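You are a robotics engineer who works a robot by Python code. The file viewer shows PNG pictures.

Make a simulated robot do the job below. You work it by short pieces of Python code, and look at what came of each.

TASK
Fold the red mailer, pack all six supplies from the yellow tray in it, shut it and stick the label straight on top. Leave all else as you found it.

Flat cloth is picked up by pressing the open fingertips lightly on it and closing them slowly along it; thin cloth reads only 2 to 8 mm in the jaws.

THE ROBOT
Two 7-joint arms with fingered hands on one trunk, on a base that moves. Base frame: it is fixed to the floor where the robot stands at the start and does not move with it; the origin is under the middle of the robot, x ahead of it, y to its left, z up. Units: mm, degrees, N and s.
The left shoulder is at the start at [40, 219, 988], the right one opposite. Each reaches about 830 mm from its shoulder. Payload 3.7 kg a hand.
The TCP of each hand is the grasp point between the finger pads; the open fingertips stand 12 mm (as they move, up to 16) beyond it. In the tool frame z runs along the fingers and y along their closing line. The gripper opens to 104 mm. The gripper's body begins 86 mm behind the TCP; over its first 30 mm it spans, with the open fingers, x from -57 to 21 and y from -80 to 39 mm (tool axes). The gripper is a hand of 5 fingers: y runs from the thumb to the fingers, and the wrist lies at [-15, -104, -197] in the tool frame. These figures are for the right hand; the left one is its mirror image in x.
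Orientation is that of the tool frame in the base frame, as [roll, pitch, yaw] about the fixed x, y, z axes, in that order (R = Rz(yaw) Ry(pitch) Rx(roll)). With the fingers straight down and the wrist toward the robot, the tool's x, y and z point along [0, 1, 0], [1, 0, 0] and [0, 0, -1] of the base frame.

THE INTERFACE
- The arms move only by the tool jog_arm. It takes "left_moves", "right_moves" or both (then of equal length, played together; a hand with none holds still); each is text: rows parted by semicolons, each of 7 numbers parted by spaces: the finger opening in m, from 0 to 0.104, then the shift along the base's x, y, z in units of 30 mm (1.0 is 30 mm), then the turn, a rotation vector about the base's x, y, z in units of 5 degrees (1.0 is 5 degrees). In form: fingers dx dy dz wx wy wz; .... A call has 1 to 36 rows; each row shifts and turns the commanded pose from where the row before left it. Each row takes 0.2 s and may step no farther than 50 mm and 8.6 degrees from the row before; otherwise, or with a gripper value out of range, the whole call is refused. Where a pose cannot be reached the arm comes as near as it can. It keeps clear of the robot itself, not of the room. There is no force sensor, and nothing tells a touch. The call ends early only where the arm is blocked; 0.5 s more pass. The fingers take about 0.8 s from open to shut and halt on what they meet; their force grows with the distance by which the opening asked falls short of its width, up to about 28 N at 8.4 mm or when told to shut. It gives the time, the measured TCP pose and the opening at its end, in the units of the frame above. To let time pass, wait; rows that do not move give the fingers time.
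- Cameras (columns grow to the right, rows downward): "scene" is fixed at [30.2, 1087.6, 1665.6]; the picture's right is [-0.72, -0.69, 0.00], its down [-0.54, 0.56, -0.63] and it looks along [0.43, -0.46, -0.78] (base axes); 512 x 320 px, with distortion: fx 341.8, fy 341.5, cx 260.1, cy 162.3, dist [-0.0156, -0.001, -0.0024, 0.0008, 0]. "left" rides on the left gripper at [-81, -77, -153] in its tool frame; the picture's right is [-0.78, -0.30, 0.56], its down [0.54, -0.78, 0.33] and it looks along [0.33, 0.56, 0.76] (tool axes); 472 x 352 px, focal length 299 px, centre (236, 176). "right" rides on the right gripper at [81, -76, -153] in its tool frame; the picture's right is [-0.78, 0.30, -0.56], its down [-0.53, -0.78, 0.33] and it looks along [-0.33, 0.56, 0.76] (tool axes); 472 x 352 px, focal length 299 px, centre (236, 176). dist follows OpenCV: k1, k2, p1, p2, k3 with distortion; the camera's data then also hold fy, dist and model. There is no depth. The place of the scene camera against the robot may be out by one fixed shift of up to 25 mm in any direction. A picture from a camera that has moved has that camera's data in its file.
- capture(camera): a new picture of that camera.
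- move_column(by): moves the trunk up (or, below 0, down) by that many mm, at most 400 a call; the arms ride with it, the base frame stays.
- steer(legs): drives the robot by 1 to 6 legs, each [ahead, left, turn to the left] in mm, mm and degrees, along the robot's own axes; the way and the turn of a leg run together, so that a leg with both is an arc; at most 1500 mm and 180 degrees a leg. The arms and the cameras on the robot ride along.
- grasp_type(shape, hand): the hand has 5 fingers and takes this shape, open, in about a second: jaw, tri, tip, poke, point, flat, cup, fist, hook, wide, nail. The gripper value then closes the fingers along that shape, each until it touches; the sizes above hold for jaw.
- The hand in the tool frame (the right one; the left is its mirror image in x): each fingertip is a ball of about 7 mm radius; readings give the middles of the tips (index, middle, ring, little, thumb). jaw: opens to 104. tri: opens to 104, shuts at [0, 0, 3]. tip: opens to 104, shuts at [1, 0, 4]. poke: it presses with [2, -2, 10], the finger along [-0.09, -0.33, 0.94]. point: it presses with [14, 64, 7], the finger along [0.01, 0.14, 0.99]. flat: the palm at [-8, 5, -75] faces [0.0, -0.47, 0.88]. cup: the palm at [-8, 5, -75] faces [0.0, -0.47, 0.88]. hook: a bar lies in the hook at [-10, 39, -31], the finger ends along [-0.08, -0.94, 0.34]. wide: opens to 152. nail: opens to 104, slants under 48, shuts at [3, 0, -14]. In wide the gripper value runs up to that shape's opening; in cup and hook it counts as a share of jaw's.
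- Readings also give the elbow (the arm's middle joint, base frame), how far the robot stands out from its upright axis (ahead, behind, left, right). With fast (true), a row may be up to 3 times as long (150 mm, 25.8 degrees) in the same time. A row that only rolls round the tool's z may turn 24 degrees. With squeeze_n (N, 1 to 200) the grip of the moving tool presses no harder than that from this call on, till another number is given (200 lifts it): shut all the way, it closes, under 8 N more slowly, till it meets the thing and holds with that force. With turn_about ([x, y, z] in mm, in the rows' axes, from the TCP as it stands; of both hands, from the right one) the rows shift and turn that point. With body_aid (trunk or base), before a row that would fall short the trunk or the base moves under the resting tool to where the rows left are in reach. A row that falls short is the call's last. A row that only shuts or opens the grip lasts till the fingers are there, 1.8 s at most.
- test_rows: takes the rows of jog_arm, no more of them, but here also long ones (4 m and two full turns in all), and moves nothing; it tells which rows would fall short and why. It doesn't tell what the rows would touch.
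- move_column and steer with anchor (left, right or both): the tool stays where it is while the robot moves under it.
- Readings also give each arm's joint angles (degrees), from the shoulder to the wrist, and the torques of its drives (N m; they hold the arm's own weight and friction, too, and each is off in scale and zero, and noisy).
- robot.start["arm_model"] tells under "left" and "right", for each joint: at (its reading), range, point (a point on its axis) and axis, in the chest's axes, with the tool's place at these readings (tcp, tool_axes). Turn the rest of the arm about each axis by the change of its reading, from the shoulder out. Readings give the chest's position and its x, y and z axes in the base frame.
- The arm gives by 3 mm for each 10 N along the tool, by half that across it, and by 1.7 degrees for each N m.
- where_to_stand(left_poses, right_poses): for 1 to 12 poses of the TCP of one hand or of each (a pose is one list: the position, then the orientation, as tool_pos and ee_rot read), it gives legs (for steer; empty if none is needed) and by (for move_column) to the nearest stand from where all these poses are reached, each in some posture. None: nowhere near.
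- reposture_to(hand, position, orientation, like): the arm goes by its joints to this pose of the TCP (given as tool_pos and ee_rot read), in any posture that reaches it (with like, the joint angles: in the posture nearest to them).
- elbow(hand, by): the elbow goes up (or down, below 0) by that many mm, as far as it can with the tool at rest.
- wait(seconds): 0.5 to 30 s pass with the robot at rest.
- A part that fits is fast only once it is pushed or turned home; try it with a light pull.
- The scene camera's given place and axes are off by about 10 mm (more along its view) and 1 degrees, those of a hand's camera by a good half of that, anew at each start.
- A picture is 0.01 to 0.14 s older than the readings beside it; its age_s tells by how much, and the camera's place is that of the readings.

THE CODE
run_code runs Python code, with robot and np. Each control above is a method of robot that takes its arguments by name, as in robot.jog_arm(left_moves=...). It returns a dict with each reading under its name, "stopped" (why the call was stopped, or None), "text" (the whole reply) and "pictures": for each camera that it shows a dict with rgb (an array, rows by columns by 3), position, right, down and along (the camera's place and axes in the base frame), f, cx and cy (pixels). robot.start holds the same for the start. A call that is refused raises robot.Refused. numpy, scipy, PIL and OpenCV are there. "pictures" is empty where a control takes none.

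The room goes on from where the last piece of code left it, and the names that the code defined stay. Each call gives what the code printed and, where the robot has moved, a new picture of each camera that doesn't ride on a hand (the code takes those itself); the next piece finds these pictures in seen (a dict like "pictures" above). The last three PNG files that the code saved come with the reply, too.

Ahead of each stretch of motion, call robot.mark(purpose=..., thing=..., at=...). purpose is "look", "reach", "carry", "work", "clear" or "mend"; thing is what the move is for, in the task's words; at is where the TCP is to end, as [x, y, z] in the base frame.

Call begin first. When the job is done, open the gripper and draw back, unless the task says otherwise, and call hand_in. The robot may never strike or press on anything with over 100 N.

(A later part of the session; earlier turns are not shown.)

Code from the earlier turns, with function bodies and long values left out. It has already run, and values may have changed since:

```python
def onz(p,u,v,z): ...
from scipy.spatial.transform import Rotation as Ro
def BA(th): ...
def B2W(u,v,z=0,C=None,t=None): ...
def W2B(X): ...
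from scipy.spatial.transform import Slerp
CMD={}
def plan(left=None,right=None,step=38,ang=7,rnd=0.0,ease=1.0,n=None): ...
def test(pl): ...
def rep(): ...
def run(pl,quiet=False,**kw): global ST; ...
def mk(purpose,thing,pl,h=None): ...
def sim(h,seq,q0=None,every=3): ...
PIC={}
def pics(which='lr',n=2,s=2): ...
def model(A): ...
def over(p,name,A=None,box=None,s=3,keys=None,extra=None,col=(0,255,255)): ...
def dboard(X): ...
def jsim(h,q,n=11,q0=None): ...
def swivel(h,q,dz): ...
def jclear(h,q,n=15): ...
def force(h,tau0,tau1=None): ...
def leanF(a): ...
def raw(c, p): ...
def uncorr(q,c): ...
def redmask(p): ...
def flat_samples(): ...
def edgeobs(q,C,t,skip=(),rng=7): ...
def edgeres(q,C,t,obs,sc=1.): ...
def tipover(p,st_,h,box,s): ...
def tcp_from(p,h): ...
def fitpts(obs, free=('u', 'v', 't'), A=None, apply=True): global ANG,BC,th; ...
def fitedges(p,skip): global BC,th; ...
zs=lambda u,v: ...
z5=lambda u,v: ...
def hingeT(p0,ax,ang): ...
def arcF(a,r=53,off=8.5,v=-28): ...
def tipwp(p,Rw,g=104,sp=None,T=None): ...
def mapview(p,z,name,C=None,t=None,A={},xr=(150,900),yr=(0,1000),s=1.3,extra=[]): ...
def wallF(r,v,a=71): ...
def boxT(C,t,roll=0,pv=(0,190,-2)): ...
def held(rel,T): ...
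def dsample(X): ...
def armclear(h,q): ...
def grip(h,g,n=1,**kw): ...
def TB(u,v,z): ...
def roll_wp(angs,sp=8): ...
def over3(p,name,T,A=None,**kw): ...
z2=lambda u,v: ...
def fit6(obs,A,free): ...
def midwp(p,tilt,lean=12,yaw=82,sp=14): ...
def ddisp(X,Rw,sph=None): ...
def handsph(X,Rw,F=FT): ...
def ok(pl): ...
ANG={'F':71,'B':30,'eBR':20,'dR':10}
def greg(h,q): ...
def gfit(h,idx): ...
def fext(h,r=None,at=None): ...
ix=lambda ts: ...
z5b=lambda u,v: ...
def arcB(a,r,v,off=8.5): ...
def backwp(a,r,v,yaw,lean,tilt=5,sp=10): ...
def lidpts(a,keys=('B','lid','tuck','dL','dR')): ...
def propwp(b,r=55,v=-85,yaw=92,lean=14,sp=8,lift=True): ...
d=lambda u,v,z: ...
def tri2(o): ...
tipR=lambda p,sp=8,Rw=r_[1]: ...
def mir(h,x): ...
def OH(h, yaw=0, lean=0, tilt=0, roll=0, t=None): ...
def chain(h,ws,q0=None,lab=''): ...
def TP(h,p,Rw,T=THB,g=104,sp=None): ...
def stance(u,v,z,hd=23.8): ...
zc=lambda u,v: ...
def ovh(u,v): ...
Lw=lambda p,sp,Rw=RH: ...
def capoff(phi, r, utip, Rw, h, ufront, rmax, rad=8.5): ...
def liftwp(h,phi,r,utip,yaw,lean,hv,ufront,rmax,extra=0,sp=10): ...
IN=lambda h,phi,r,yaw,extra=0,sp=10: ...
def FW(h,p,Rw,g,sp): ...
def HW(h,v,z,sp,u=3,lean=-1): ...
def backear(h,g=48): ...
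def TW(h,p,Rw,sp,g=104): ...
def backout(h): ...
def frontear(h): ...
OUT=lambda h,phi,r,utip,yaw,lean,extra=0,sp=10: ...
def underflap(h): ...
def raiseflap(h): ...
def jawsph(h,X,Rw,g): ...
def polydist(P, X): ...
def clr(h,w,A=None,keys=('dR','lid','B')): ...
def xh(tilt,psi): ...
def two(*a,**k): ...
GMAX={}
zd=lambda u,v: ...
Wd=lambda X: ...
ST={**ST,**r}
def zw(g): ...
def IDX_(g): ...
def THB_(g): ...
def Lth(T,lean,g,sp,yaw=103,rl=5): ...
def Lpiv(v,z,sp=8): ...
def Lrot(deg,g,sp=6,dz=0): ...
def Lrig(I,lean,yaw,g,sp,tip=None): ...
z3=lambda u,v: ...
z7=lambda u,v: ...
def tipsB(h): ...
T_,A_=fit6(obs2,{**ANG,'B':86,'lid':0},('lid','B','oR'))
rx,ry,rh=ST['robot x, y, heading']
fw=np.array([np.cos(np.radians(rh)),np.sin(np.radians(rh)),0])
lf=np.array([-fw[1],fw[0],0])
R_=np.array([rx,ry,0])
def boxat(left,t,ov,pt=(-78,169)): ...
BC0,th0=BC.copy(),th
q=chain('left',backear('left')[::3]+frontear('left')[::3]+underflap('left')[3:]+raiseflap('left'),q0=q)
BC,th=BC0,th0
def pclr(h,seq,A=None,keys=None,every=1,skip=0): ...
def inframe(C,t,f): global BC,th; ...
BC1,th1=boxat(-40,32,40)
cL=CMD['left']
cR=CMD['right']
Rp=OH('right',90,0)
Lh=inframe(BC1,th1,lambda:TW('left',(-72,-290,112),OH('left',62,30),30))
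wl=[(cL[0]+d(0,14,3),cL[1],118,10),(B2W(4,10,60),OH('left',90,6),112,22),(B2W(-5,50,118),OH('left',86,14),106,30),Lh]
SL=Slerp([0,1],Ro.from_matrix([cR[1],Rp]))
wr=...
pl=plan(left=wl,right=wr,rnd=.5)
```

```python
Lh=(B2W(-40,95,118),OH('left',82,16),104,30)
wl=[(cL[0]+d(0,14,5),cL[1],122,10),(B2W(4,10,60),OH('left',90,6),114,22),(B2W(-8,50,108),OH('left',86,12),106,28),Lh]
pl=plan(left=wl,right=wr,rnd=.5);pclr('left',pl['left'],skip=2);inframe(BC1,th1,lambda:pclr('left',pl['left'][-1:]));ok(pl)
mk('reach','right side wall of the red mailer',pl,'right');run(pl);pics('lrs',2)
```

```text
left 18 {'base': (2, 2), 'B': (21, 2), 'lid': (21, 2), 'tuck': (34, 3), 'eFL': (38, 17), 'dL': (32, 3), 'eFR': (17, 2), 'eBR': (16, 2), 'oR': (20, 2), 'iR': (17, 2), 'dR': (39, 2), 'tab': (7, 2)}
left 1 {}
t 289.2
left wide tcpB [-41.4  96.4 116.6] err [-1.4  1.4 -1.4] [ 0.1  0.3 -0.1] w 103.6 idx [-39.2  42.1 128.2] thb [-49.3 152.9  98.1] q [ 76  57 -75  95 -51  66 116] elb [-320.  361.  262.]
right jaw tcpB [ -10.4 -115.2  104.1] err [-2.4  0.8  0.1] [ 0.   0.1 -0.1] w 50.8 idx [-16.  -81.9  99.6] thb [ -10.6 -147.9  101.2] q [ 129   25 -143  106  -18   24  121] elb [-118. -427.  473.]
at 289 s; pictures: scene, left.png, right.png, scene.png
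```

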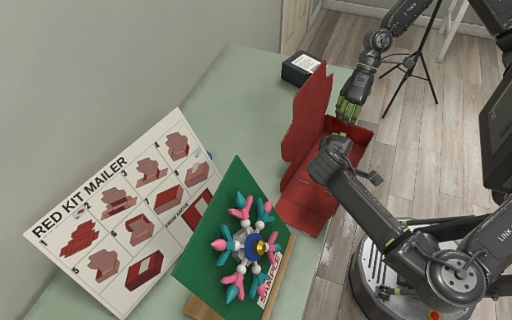

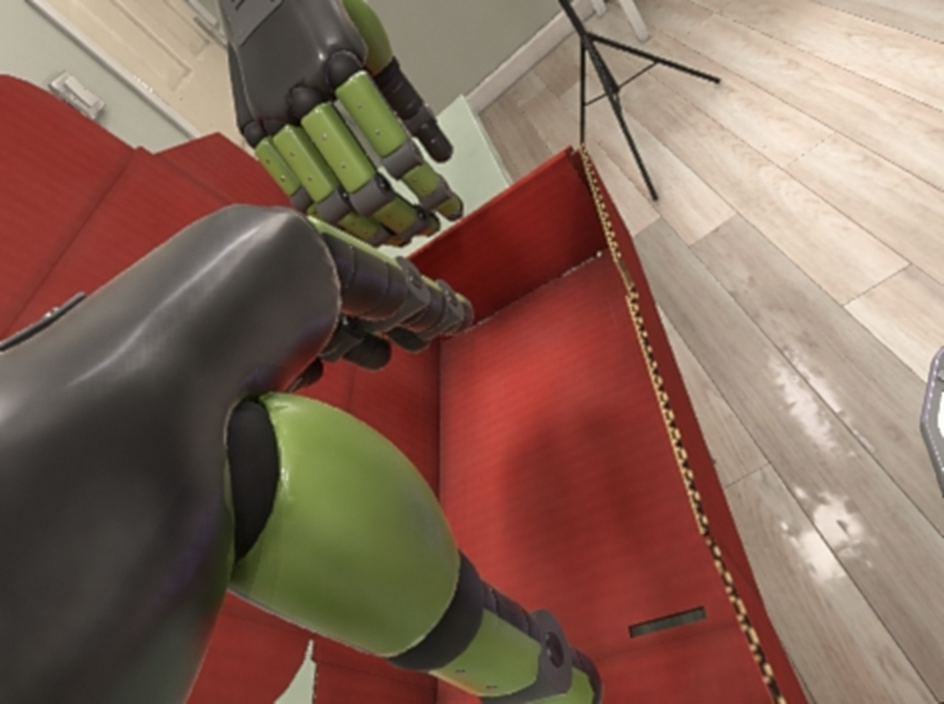

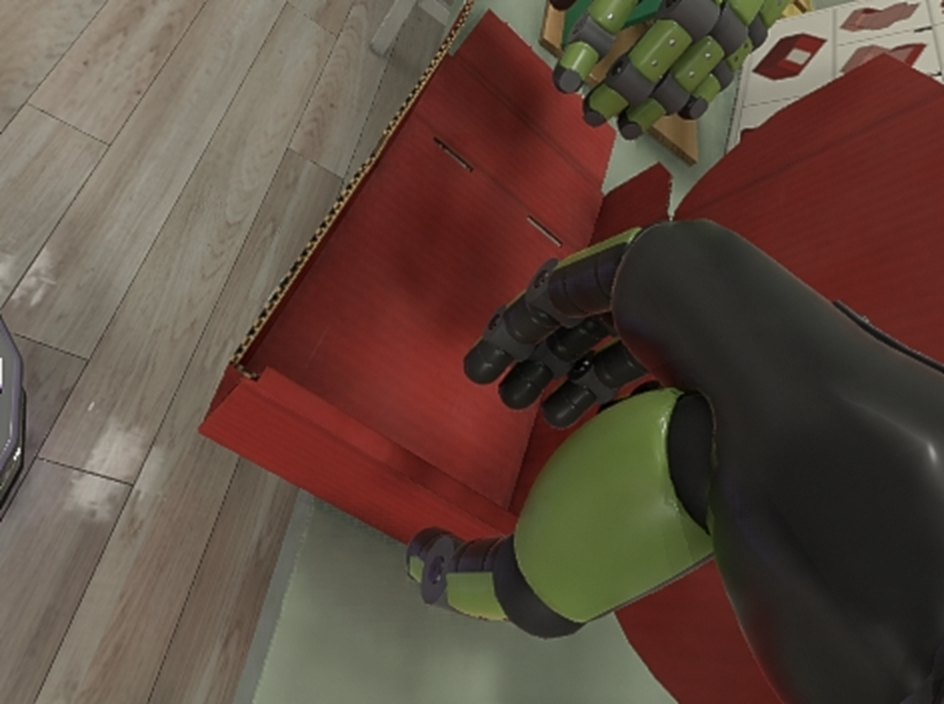

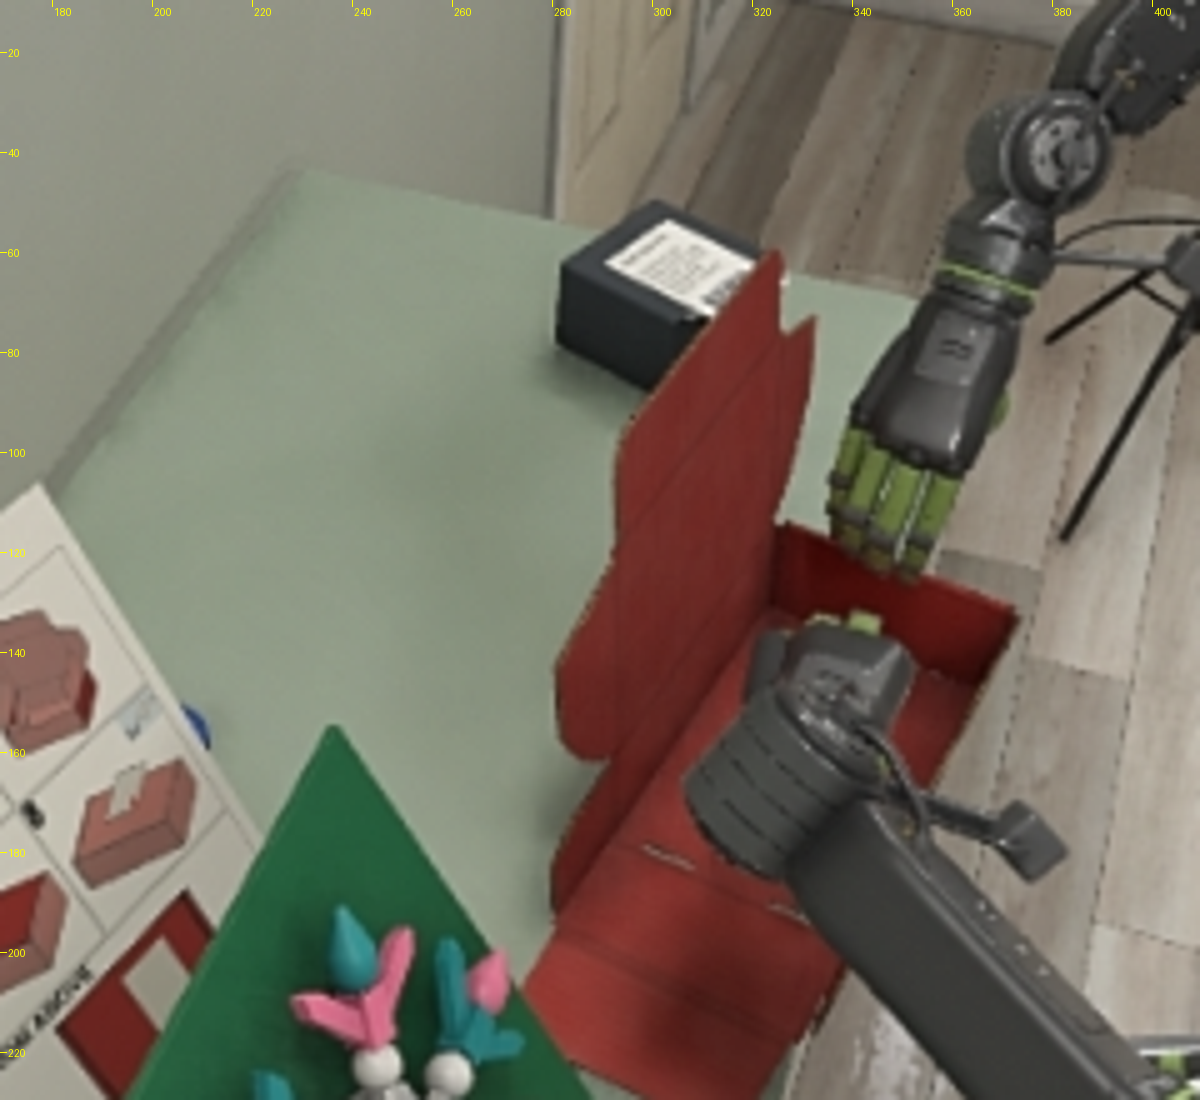

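```python
obs=[(PIC['l'],(-55,-110,0),z2(599,255)),(PIC['l'],(-56,111.5,0),z2(704,612)),(PIC['l'],(-25,111.5,0),z2(630,631)),(PIC['r'],(-56,111.5,0),z2(435,141)),(PIC['r'],(-25,111.5,0),z2(473,170)),(PIC['r'],(25,111.5,0),z2(529,217)),(PIC['r'],(56,111.5,0),z2(562,244)),(PIC['r'],('iL',1),z2(492,11)),(PIC['r'],('oR',0),z2(201,431)),(PIC['r'],('oR',1),z2(241,381)),(PIC['l'],('oR',1),z2(572,147)),(PIC['r'],('F',1),z2(240,366)),(PIC['r'],('eBL',2),z2(669,227)),(PIC['r'],('dL',4),z2(790,98)),(PIC['r'],('dL',5),z2(887,55))]
obs=[o for o in obs if o[1] not in(('eBL',2),('dL',4))]
fitpts(obs,free=('u','v','t','F','oR','lid'),apply=True);over(PIC['r'],'a.png',s=3);over(PIC['l'],'b.png',s=3)
```

```text
{'u': np.float64(-3.2), 'v': np.float64(-0.8), 't': np.float64(-0.5), 'F': np.float64(84.8), 'oR': np.float64(85.9), 'lid': np.float64(-2.0)} res [-0.9  0.1 -2.1 -1.2 -1.5 -1.  -0.4 -1.6 -0.5 -0.3 -0.1  0.1 -0.1  0.4
 -2.7 -0.4  0.1 -4.8  0.  -0.3 -1.8 -1.   0.6 -3.2 -0.8  0.3]
pose [327.7 436.3 853.6] 12.88
at 289 s; pictures: a.png, b.png
```

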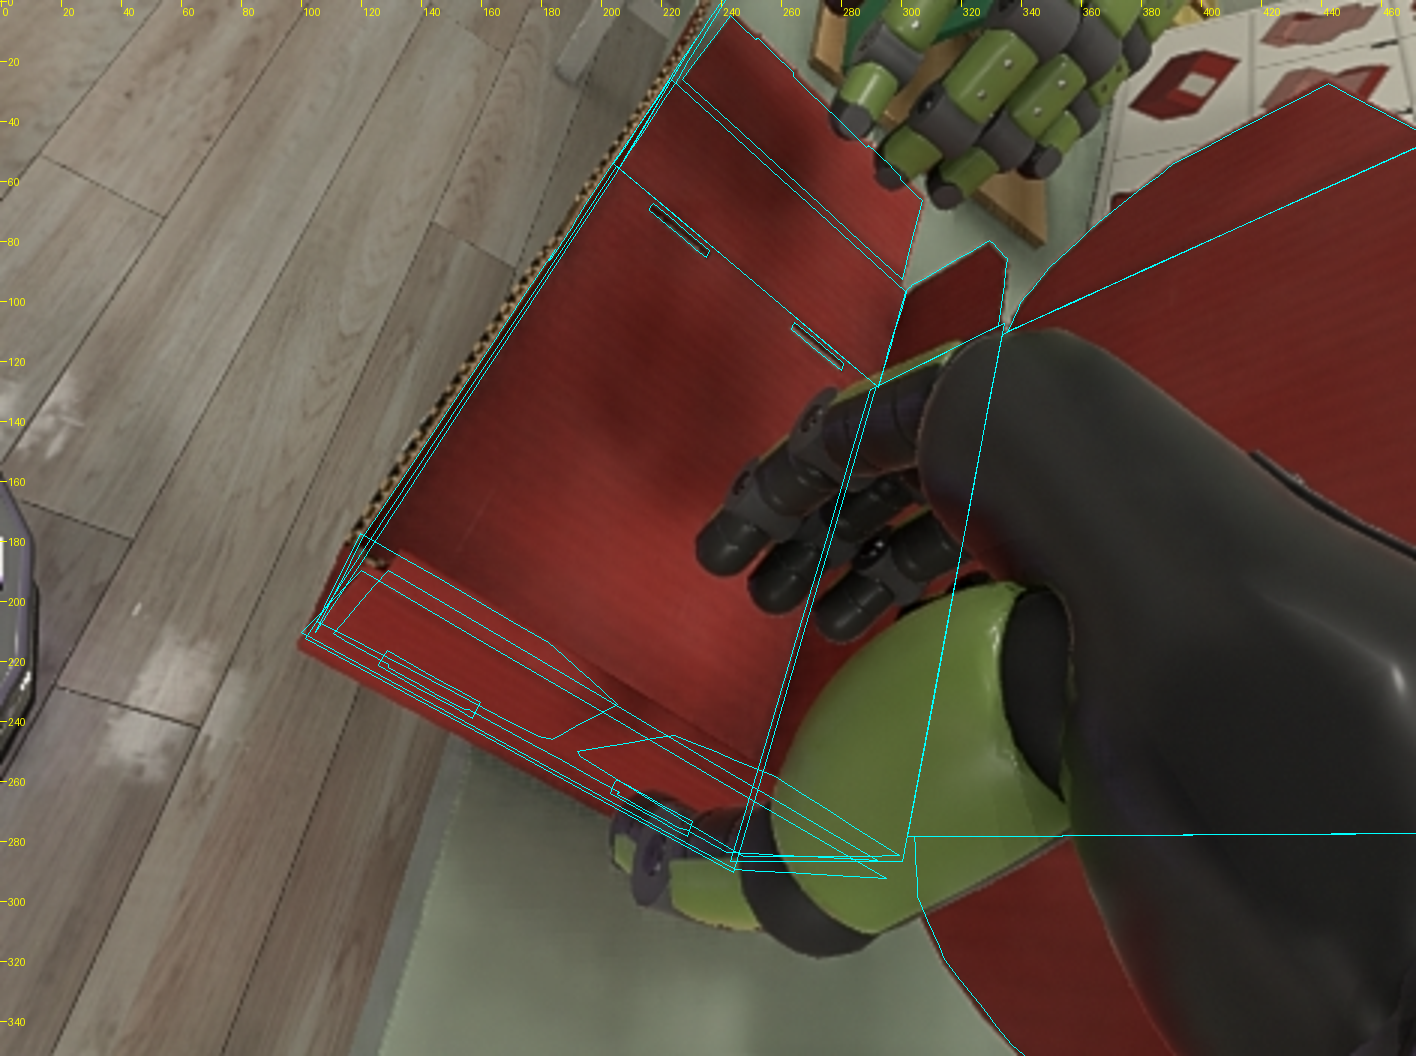

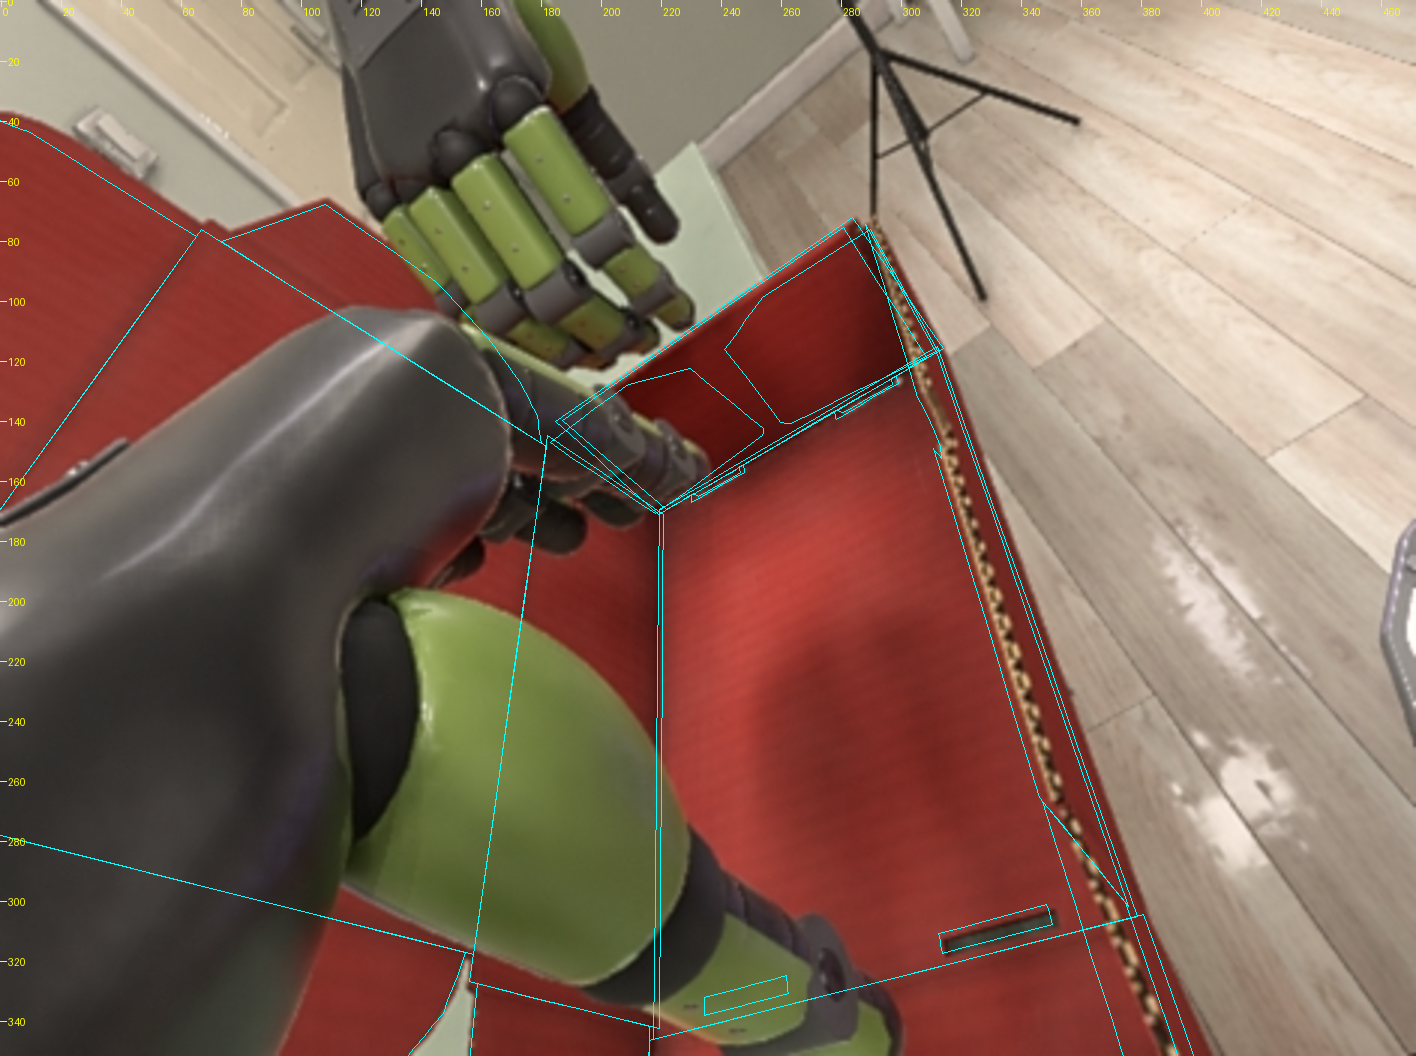

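```python
ANG['oR']=89
PB=(-4,-115,44)
pl=plan(right=[(B2W(-4,-115,85),OH('right',90,0),42,22),(B2W(*PB),OH('right',90,0),26,16)],rnd=.3)
pclr('right',pl['right']);ok(pl);mk('reach','right side wall of the red mailer',pl);run(pl)
grip('right',0,squeeze_n=20);print(tipsB('right'),fext('right'))
BC0,th0=BC.copy(),th
def boxpath(h,C1,t1,n=4,sp=22,dz=0):
    p,Rr,g=CMD[h];pb=W2B(p);Rb=BA(th).T@Rr;out=[]
    for s in np.linspace(0,1,n+1)[1:]:
        C=BC+(C1-BC)*s;t=th+(t1-th)*s;out.append((C+BA(t)@pb+[0,0,dz],BA(t)@Rb,g,sp))
    return out
pl=plan(right=boxpath('right',BC1,th1),ang=4);test(pl);inframe(BC1,th1,lambda:pclr('right',pl['right'][-1:]))
```

```text
right 5 {'base': (31, 4), 'B': (33, 4), 'lid': (34, 4), 'eFR': (8, 4), 'eBR': (8, 4), 'oR': (9, 4), 'iR': (9, 4), 'dR': (34, 4), 'tab': (35, 4)}
t 290.6
left wide tcpB [-39.1  96.9 116.6] err [-1.4  1.4 -1.4] [ 0.1  0.3 -0.1] w 103.6 idx [-36.5  42.6 128.2] thb [-47.5 153.3  98.1] q [ 76  57 -75  95 -51  66 116] elb [-321.  359.  262.]
right jaw tcpB [  -6.7 -114.3   42.4] err [-2.7  0.7 -1.6] [-0.1 -0.   0.1] w 25.5 idx [-12.5 -98.8  39. ] thb [  -7.1 -130.3   41.1] q [ 120   23 -144  105  -20   17  118] elb [ -85. -415.  436.]
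t 291.7
left wide tcpB [-39.1  97.  116.5] err [-1.4  1.5 -1.5] [ 0.1  0.3 -0.1] w 103.6 idx [-36.4  42.7 128.1] thb [-47.5 153.4  98. ] q [ 76  57 -75  95 -51  66 116] elb [-321.  359.  262.]
right jaw tcpB [  -6.7 -114.4   42.5] err [-2.7  0.6 -1.5] [-0.1 -0.   0.1] w 4.7 idx [ -12.5 -104.6   39.1] thb [  -7.6 -124.1   39.6] q [ 120   23 -144  105  -20   17  118] elb [ -85. -415.  436.]
[[ -12.5 -104.6   39.1]
 [   4.9 -107.1   39.5]
 [  21.5 -107.1   40.9]
 [  37.  -108.1   55. ]
 [  -7.6 -124.1   39.6]] [-1.13072054  1.5146156  -0.167936  ]
TEST 7 every row is in reach
right fingertips at the last pose, as now bent (base frame): [[430.0, 253.0, 894.0], [445.0, 261.0, 895.0], [460.0, 269.0, 897.0], [473.0, 276.0, 910.0], [444.0, 239.0, 895.0]]
right 1 {'base': (31, 0), 'B': (33, 0), 'lid': (33, 0), 'eFR': (-5, 0), 'eBR': (-5, 0), 'oR': (-4, 0), 'iR': (-4, 0), 'dR': (34, 0), 'tab': (35, 0)}
at 292 s; pictures: scene
```

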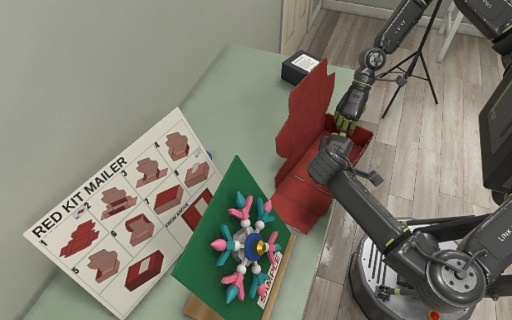

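```python
pics('lrs',2);over(PIC['r'],'a.png',s=3)
```

```text
at 292 s; pictures: right.png, scene.png, a.png
```

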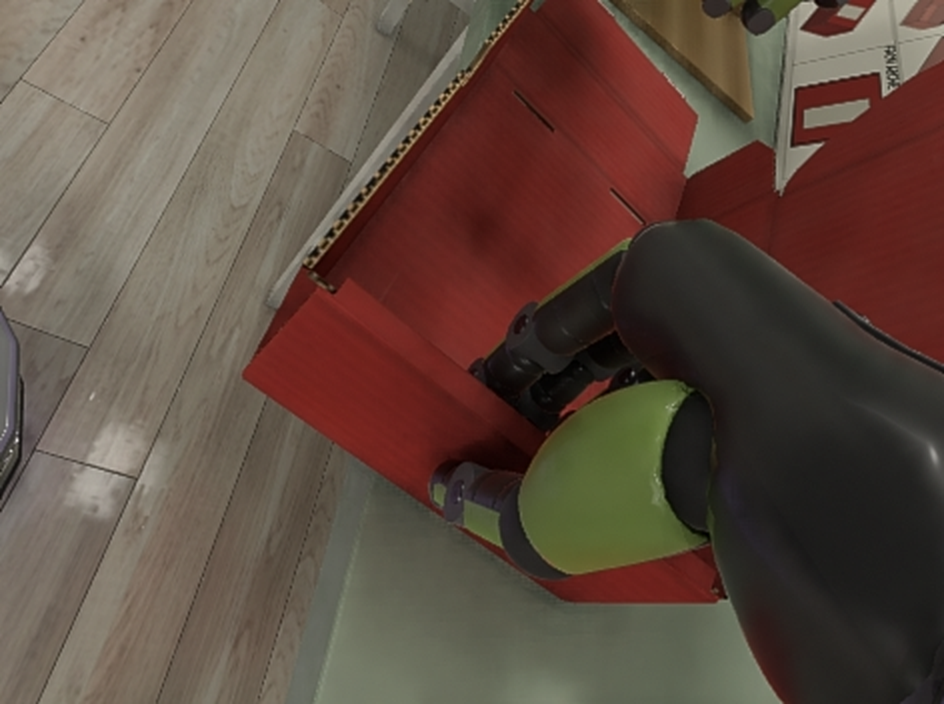

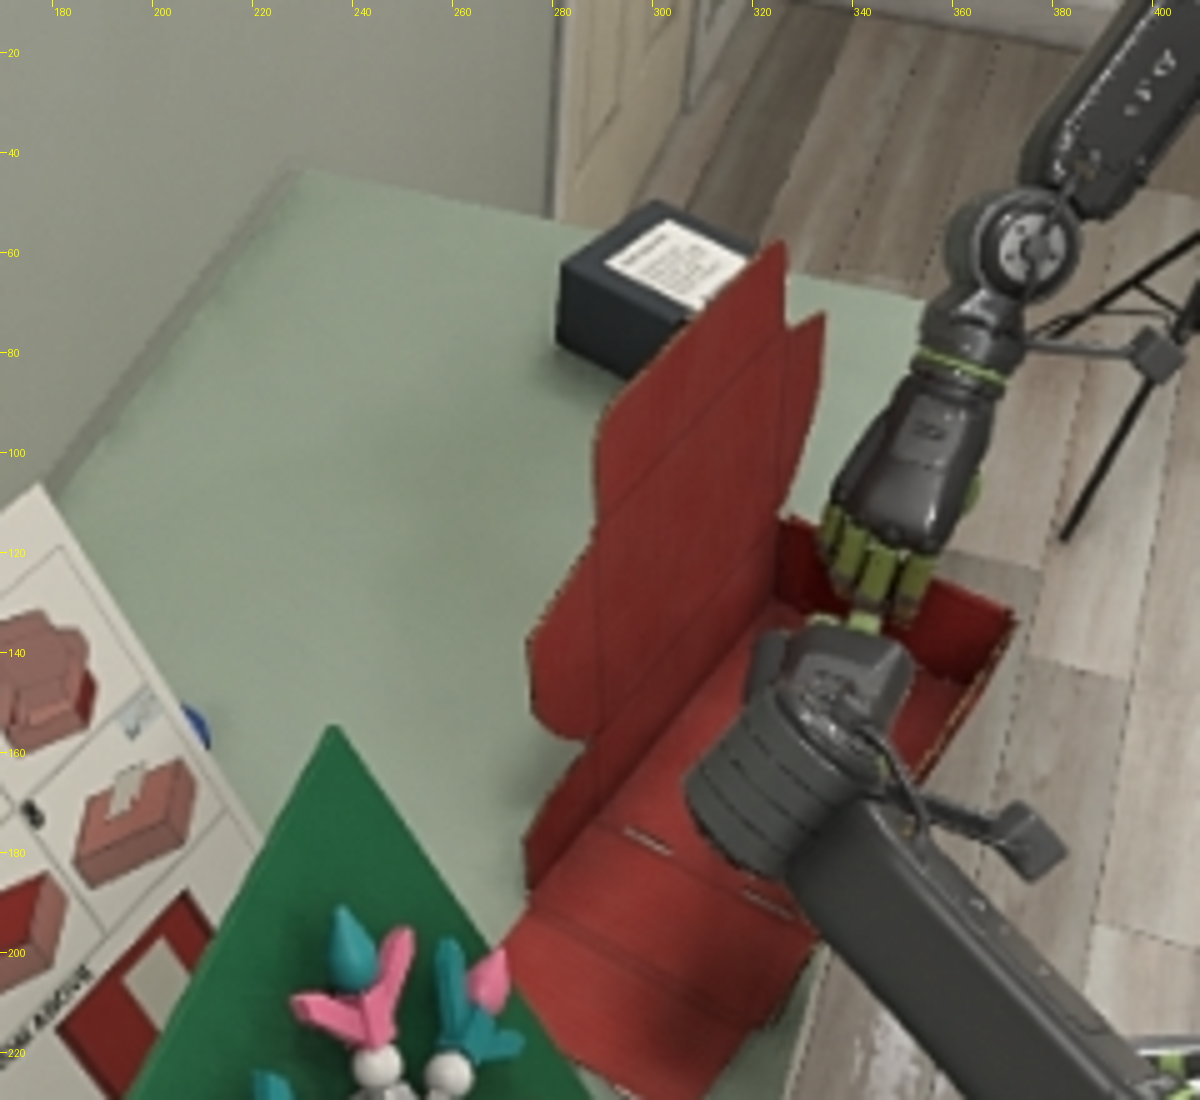

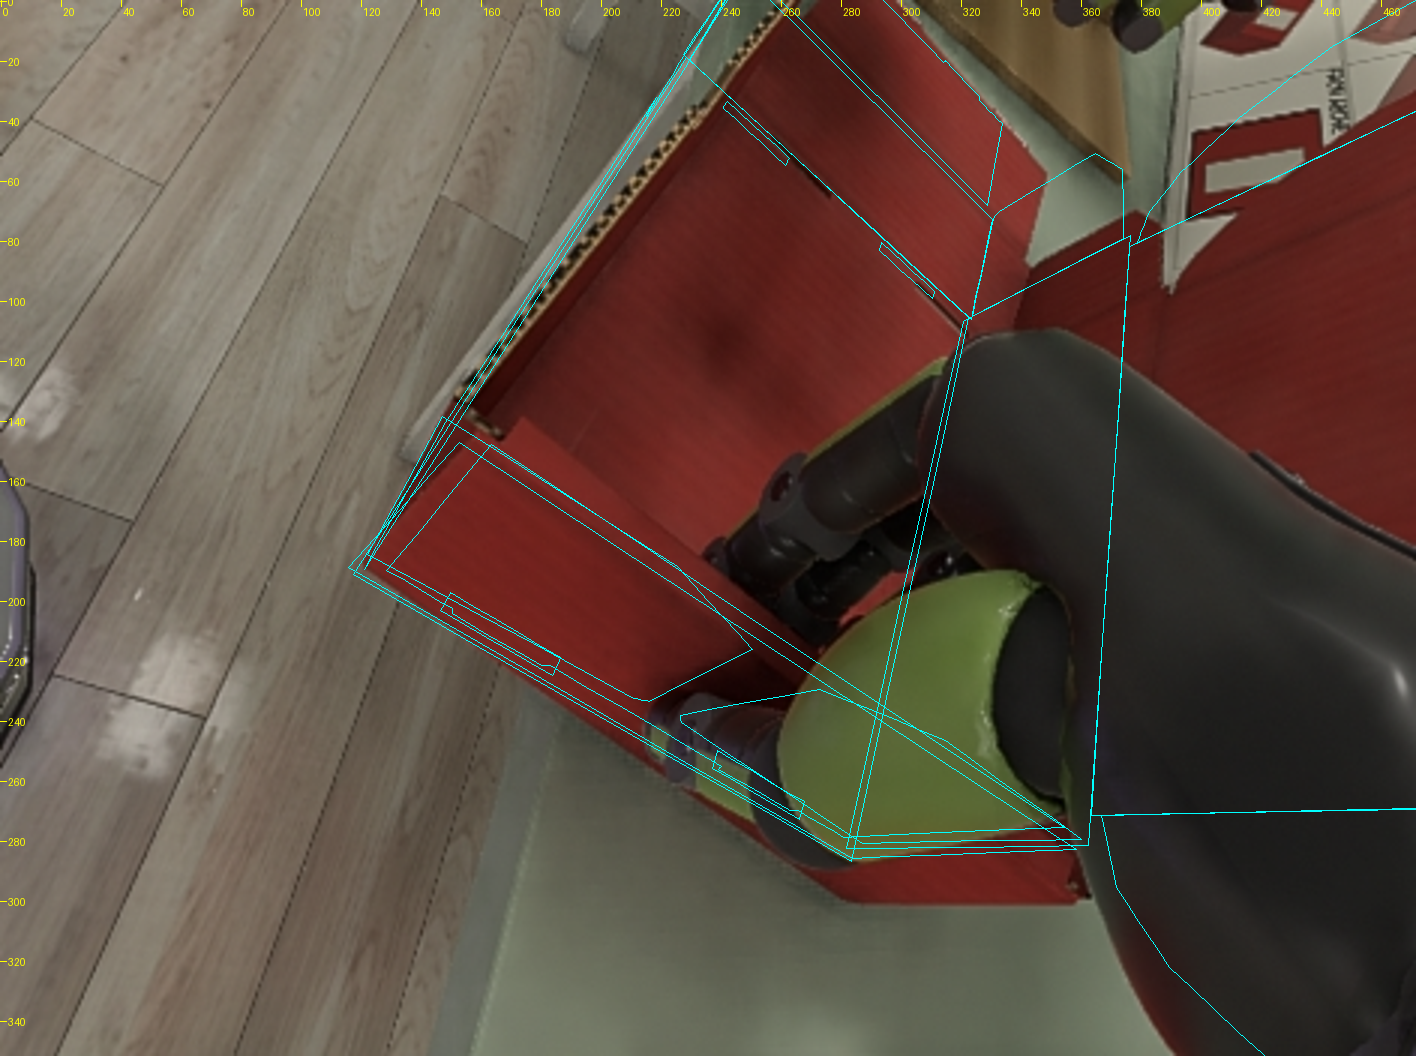

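```python
obs=[(PIC['r'],(-56,112.5,0),z2(514,91)),(PIC['r'],(-25,112.5,0),z2(554,131)),(PIC['r'],(25,112.5,0),z2(612,189)),(PIC['r'],('iL',10),z2(698,117)),(PIC['r'],(-78,-120,-1.5),z2(243,376)),(PIC['r'],(78,-120,-1.5),z2(566,602)),(PIC['s'],(40.5,111.5,0),zs(648,841)),(PIC['s'],(-40.5,111.5,0),zs(769,904))]
fitpts(obs,free=('u','v','t'),apply=True)
pl=plan(right=boxpath('right',BC1,th1,sp=20),ang=3.5);ok(pl);sim('right',pl['right'])
mk('carry','red mailer',pl);run(pl);BC,th=BC1.copy(),th1
r=robot.grasp_type(shape='jaw',hand='left');ST={**ST,**r};GMAX['left']=104;CMD['left'][2]=104;rep()
pics('lrs',2);over(PIC['r'],'a.png',s=3)
```

```text
{'u': np.float64(12.1), 'v': np.float64(-0.2), 't': np.float64(-4.8)} res [ 0.6  0.5 -0.2 -0.2 -0.4 -0.1 -1.1  0.4 -0.4  0.4  0.  -1.1 -1.1 -1.
 -1.7 -0.8]
pose [339.6 438.7 853.6] 8.06
   0 [ 116   28 -138  103  -35   22  127] e0 elb [ -55. -449.  413.] wr [  26. -225.  241.]
   3 [  91   43 -102   93  -61   52  127] e0 elb [ -55. -513.  300.] wr [  78. -258.  241.]
   6 [ 83  42 -89  81 -60  69 110] e0 elb [ -56. -512.  269.] wr [ 128. -285.  241.]
   7 [ 82  42 -88  79 -60  72 107] e0 elb [ -55. -510.  266.] wr [ 137. -289.  241.]
t 293.8
left wide tcpB [-59.2  92.  116.7] err [-1.5  0.8 -1.3] [ 0.   0.3 -0.1] w 103.6 idx [-52.   38.1 128.3] thb [-72.3 147.4  98.2] q [ 76  57 -75  95 -51  66 115] elb [-361.  330.  263.]
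right jaw tcpB [  72.3 -203.4   44.2] err [-0.8  1.1  0.2] [-0.   0.1 -0.2] w 3.3 idx [  62.  -197.    39.7] thb [  75.4 -212.5   41. ] q [ 103   38 -124   80  -33   58   93] elb [ -54. -491.  355.]
left jaw tcpB [ -6.9 208.9 116.7] err [-0.9  1.3 -1.3] [ 0.2  0.3 -0.1] w 98.1 idx [-22.2 156.7 128.3] thb [  3.6 264.9  98.2] q [ 76  57 -75  95 -51  66 115] elb [-186.  549.  263.]
right jaw tcpB [  -6.8 -114.    44.1] err [-0.4  1.7  0.1] [-0.   0.1 -0. ] w 3.1 idx [ -11.6 -104.3   39.7] thb [  -6.2 -123.9   41.8] q [ 103   38 -124   80  -33   58   93] elb [-239. -325.  355.]
at 295 s; pictures: scene, right.png, scene.png, a.png
```

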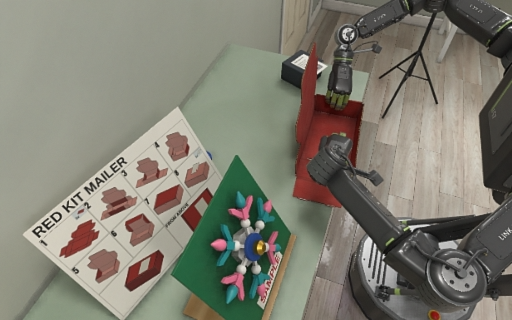

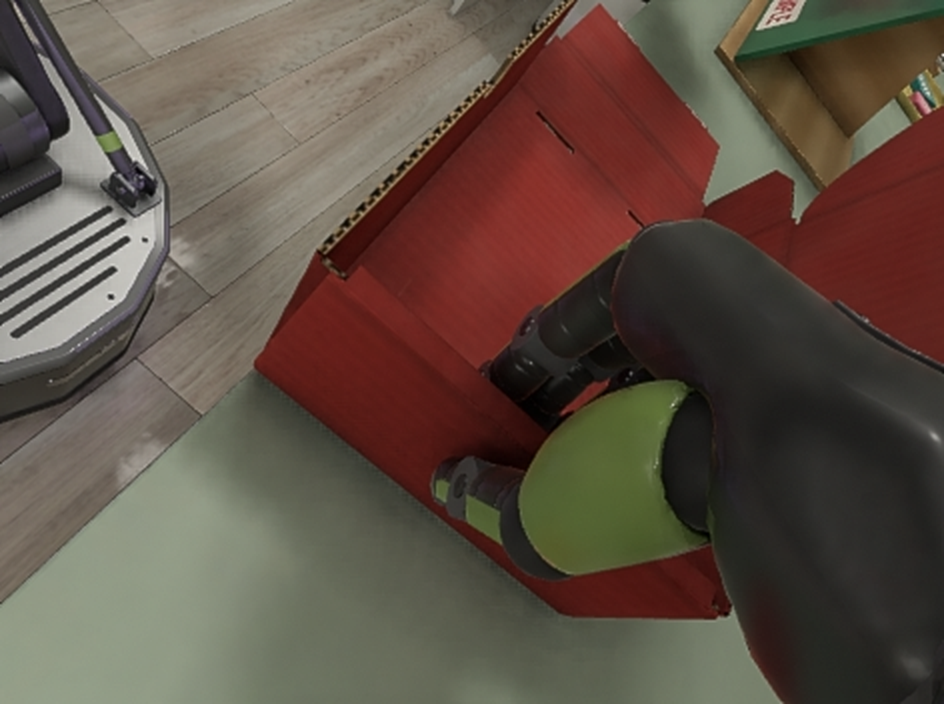

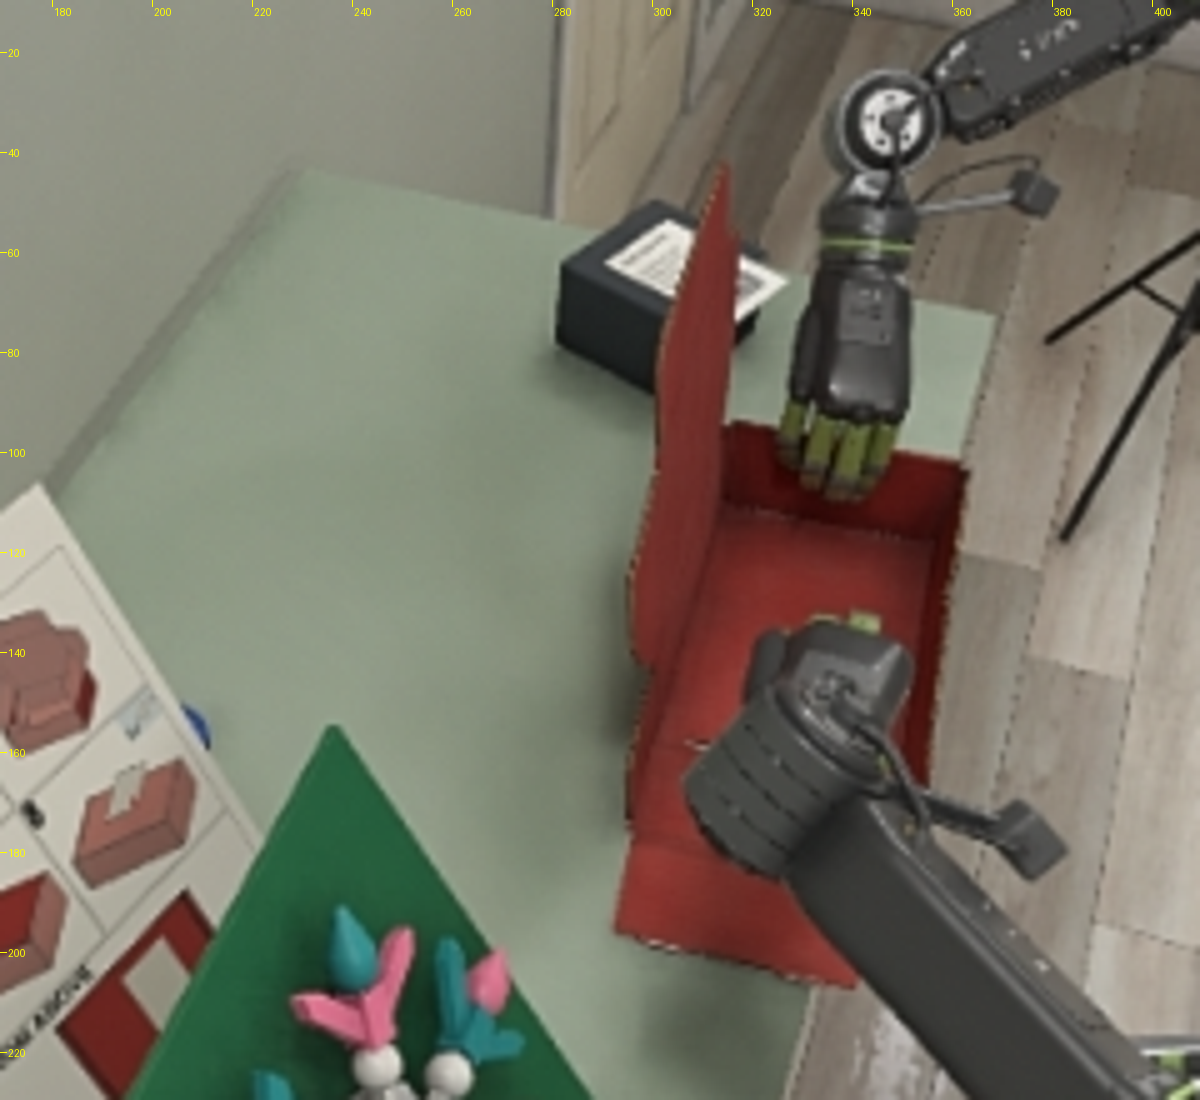

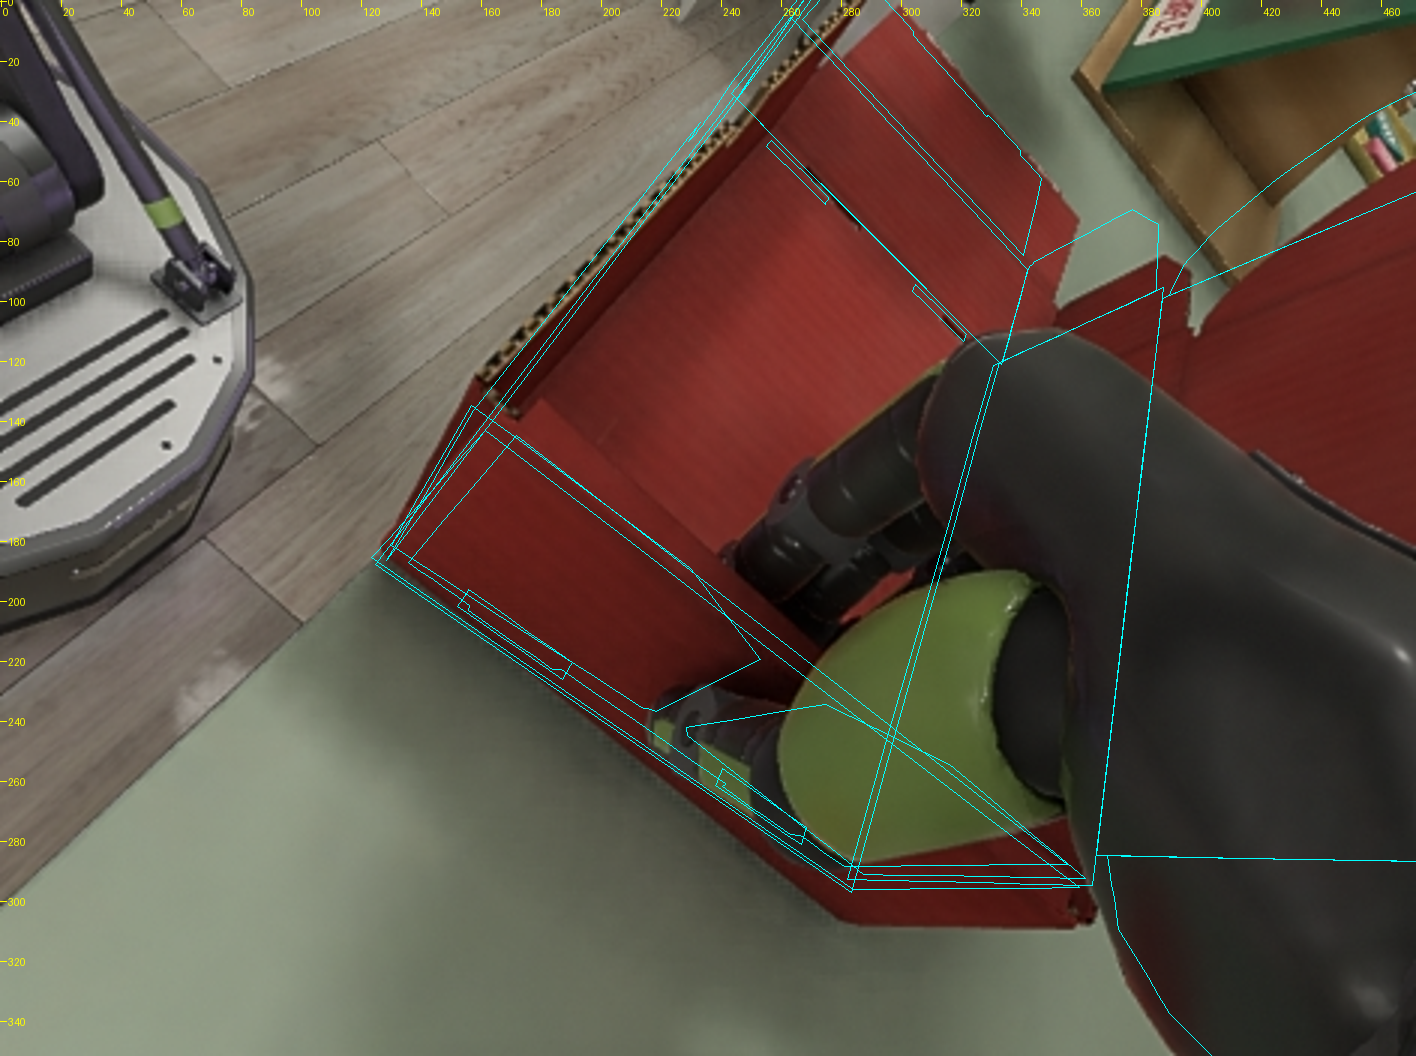

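```python
obs=[(PIC['r'],(-56,112.5,0),z2(537,111)),(PIC['r'],(-25,112.5,0),z2(574,152)),(PIC['r'],(25,112.5,0),z2(629,211)),(PIC['r'],('iL',10),z2(719,147)),(PIC['r'],('iL',1),z2(601,3)),(PIC['r'],(-78,-120,-1.5),z2(254,368)),(PIC['r'],(78,-120,-1.5),z2(561,615)),(PIC['s'],('iL',10),zs(615,931)),(PIC['s'],('iL',1),zs(857,989))]
fitpts(obs,free=('u','v','t'),apply=True)
for u,v in((-76,-117),(-76,0),(-76,117),(-78,169),(-71,240)): print(u,v,ovh(u,v))
print('edge seen',[W2B(onz(PIC['s'],*zs(u,v),850.5)).round() for u,v in((808,990),(790,1080),(966,460))],[W2B(onz(PIC['r'],*z2(u,v),850.5)).round() for u,v in((0,602),(250,372))])
edge=[W2B(np.array([.915*431-.403*s,.403*431+.915*s,850.5])) for s in(0,700)]
over(PIC['l'],'a.png',s=3,extra=[edge])
```

```text
{'u': np.float64(9.2), 'v': np.float64(0.9), 't': np.float64(-4.2)} res [ 0.4  0.8 -0.1 -0.2 -0.2  0.1 -1.1  0.6 -2.2  1.1 -0.4 -0.4  0.9 -0.2
 -0.3  0.4  0.3  0.2]
pose [392.1 353.7 853.6] 27.75
-76 -117 -2.7
-76 0 5.5
-76 117 13.6
-78 169 19.2
-71 240 17.2
edge seen [array([-44., 270.,  -3.]), array([-42., 330.,  -3.]), array([ -90., -213.,   -3.])] [array([ -85., -210.,   -3.]), array([ -78., -121.,   -3.])]
at 295 s; pictures: a.png
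```

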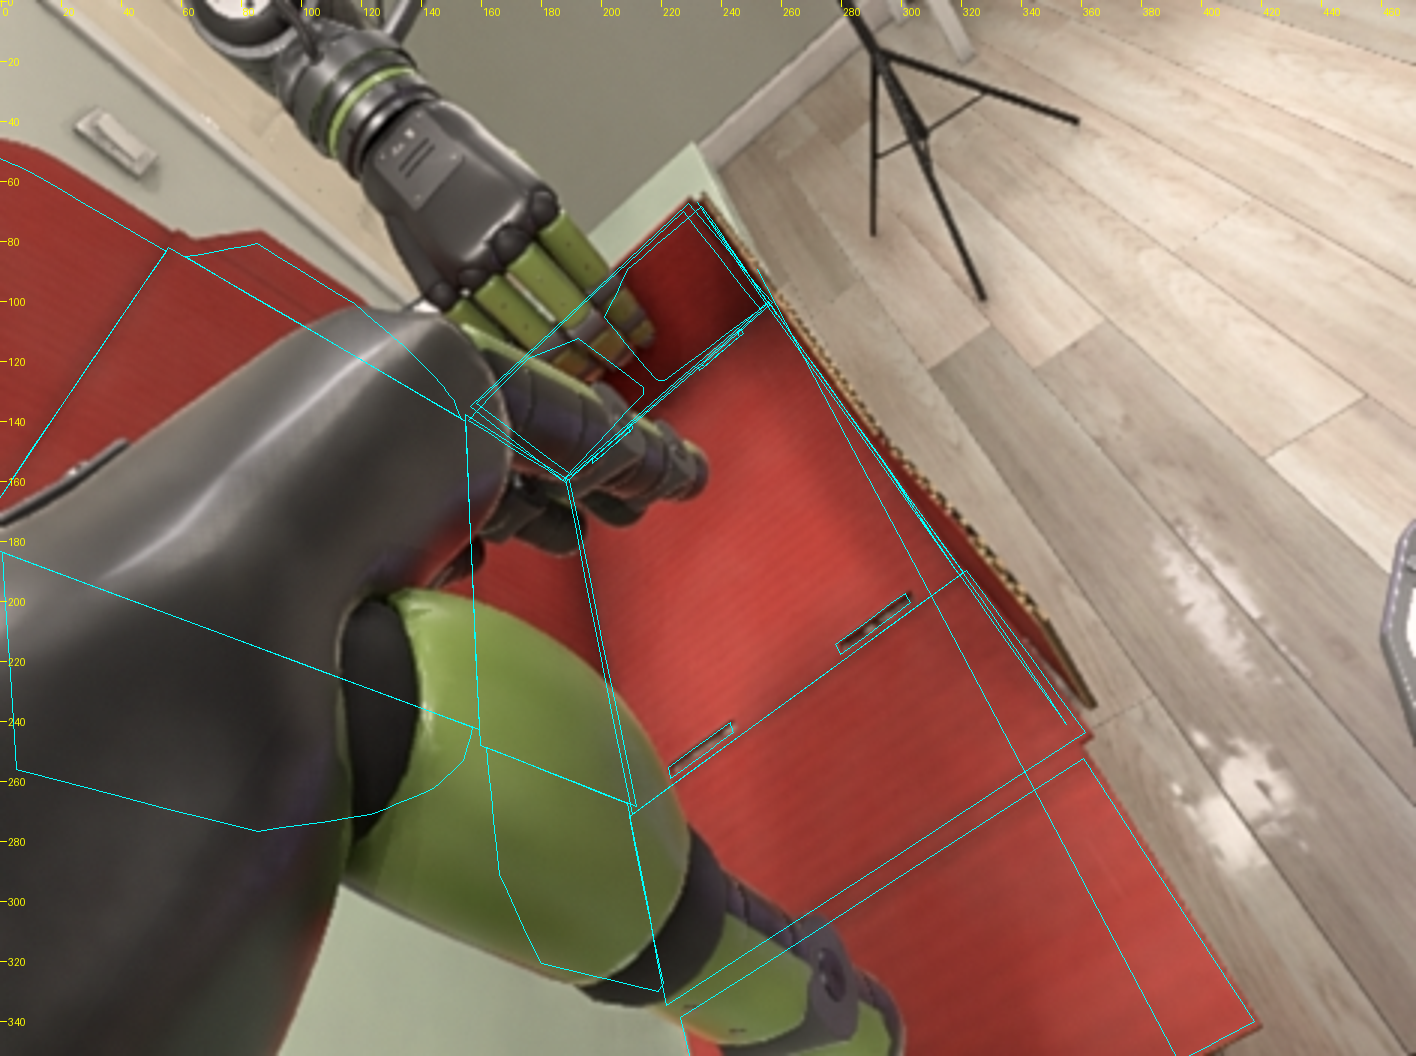

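```python
pl=plan(right=boxpath('right',BC1+d(-3,0,0),th1+np.radians(.6),n=1,sp=8),ang=1.8);ok(pl);mk('carry','red mailer',pl);run(pl);BC,th=BC1+d(-3,0,0),th1
pics('lrs',2);over(PIC['l'],'a.png',s=3)
```

```text
t 295.8
left jaw tcpB [-31.5 206.2 116.6] err [-1.   1.2 -1.4] [ 0.1  0.3 -0.1] w 98.1 idx [-42.9 153.  128.2] thb [-25.2 262.8  98.1] q [ 76  57 -75  95 -51  66 115] elb [-236.  533.  263.]
right jaw tcpB [ -11.1 -116.4   43.6] err [-2.   2.7 -0.4] [ 0.   0.2 -0.3] w 3.1 idx [ -15.5 -106.2   39.7] thb [  -9.  -126.1   41.3] q [ 102   37 -123   78  -33   62   89] elb [-216. -340.  349.]
at 296 s; pictures: scene, right.png, scene.png, a.png
```

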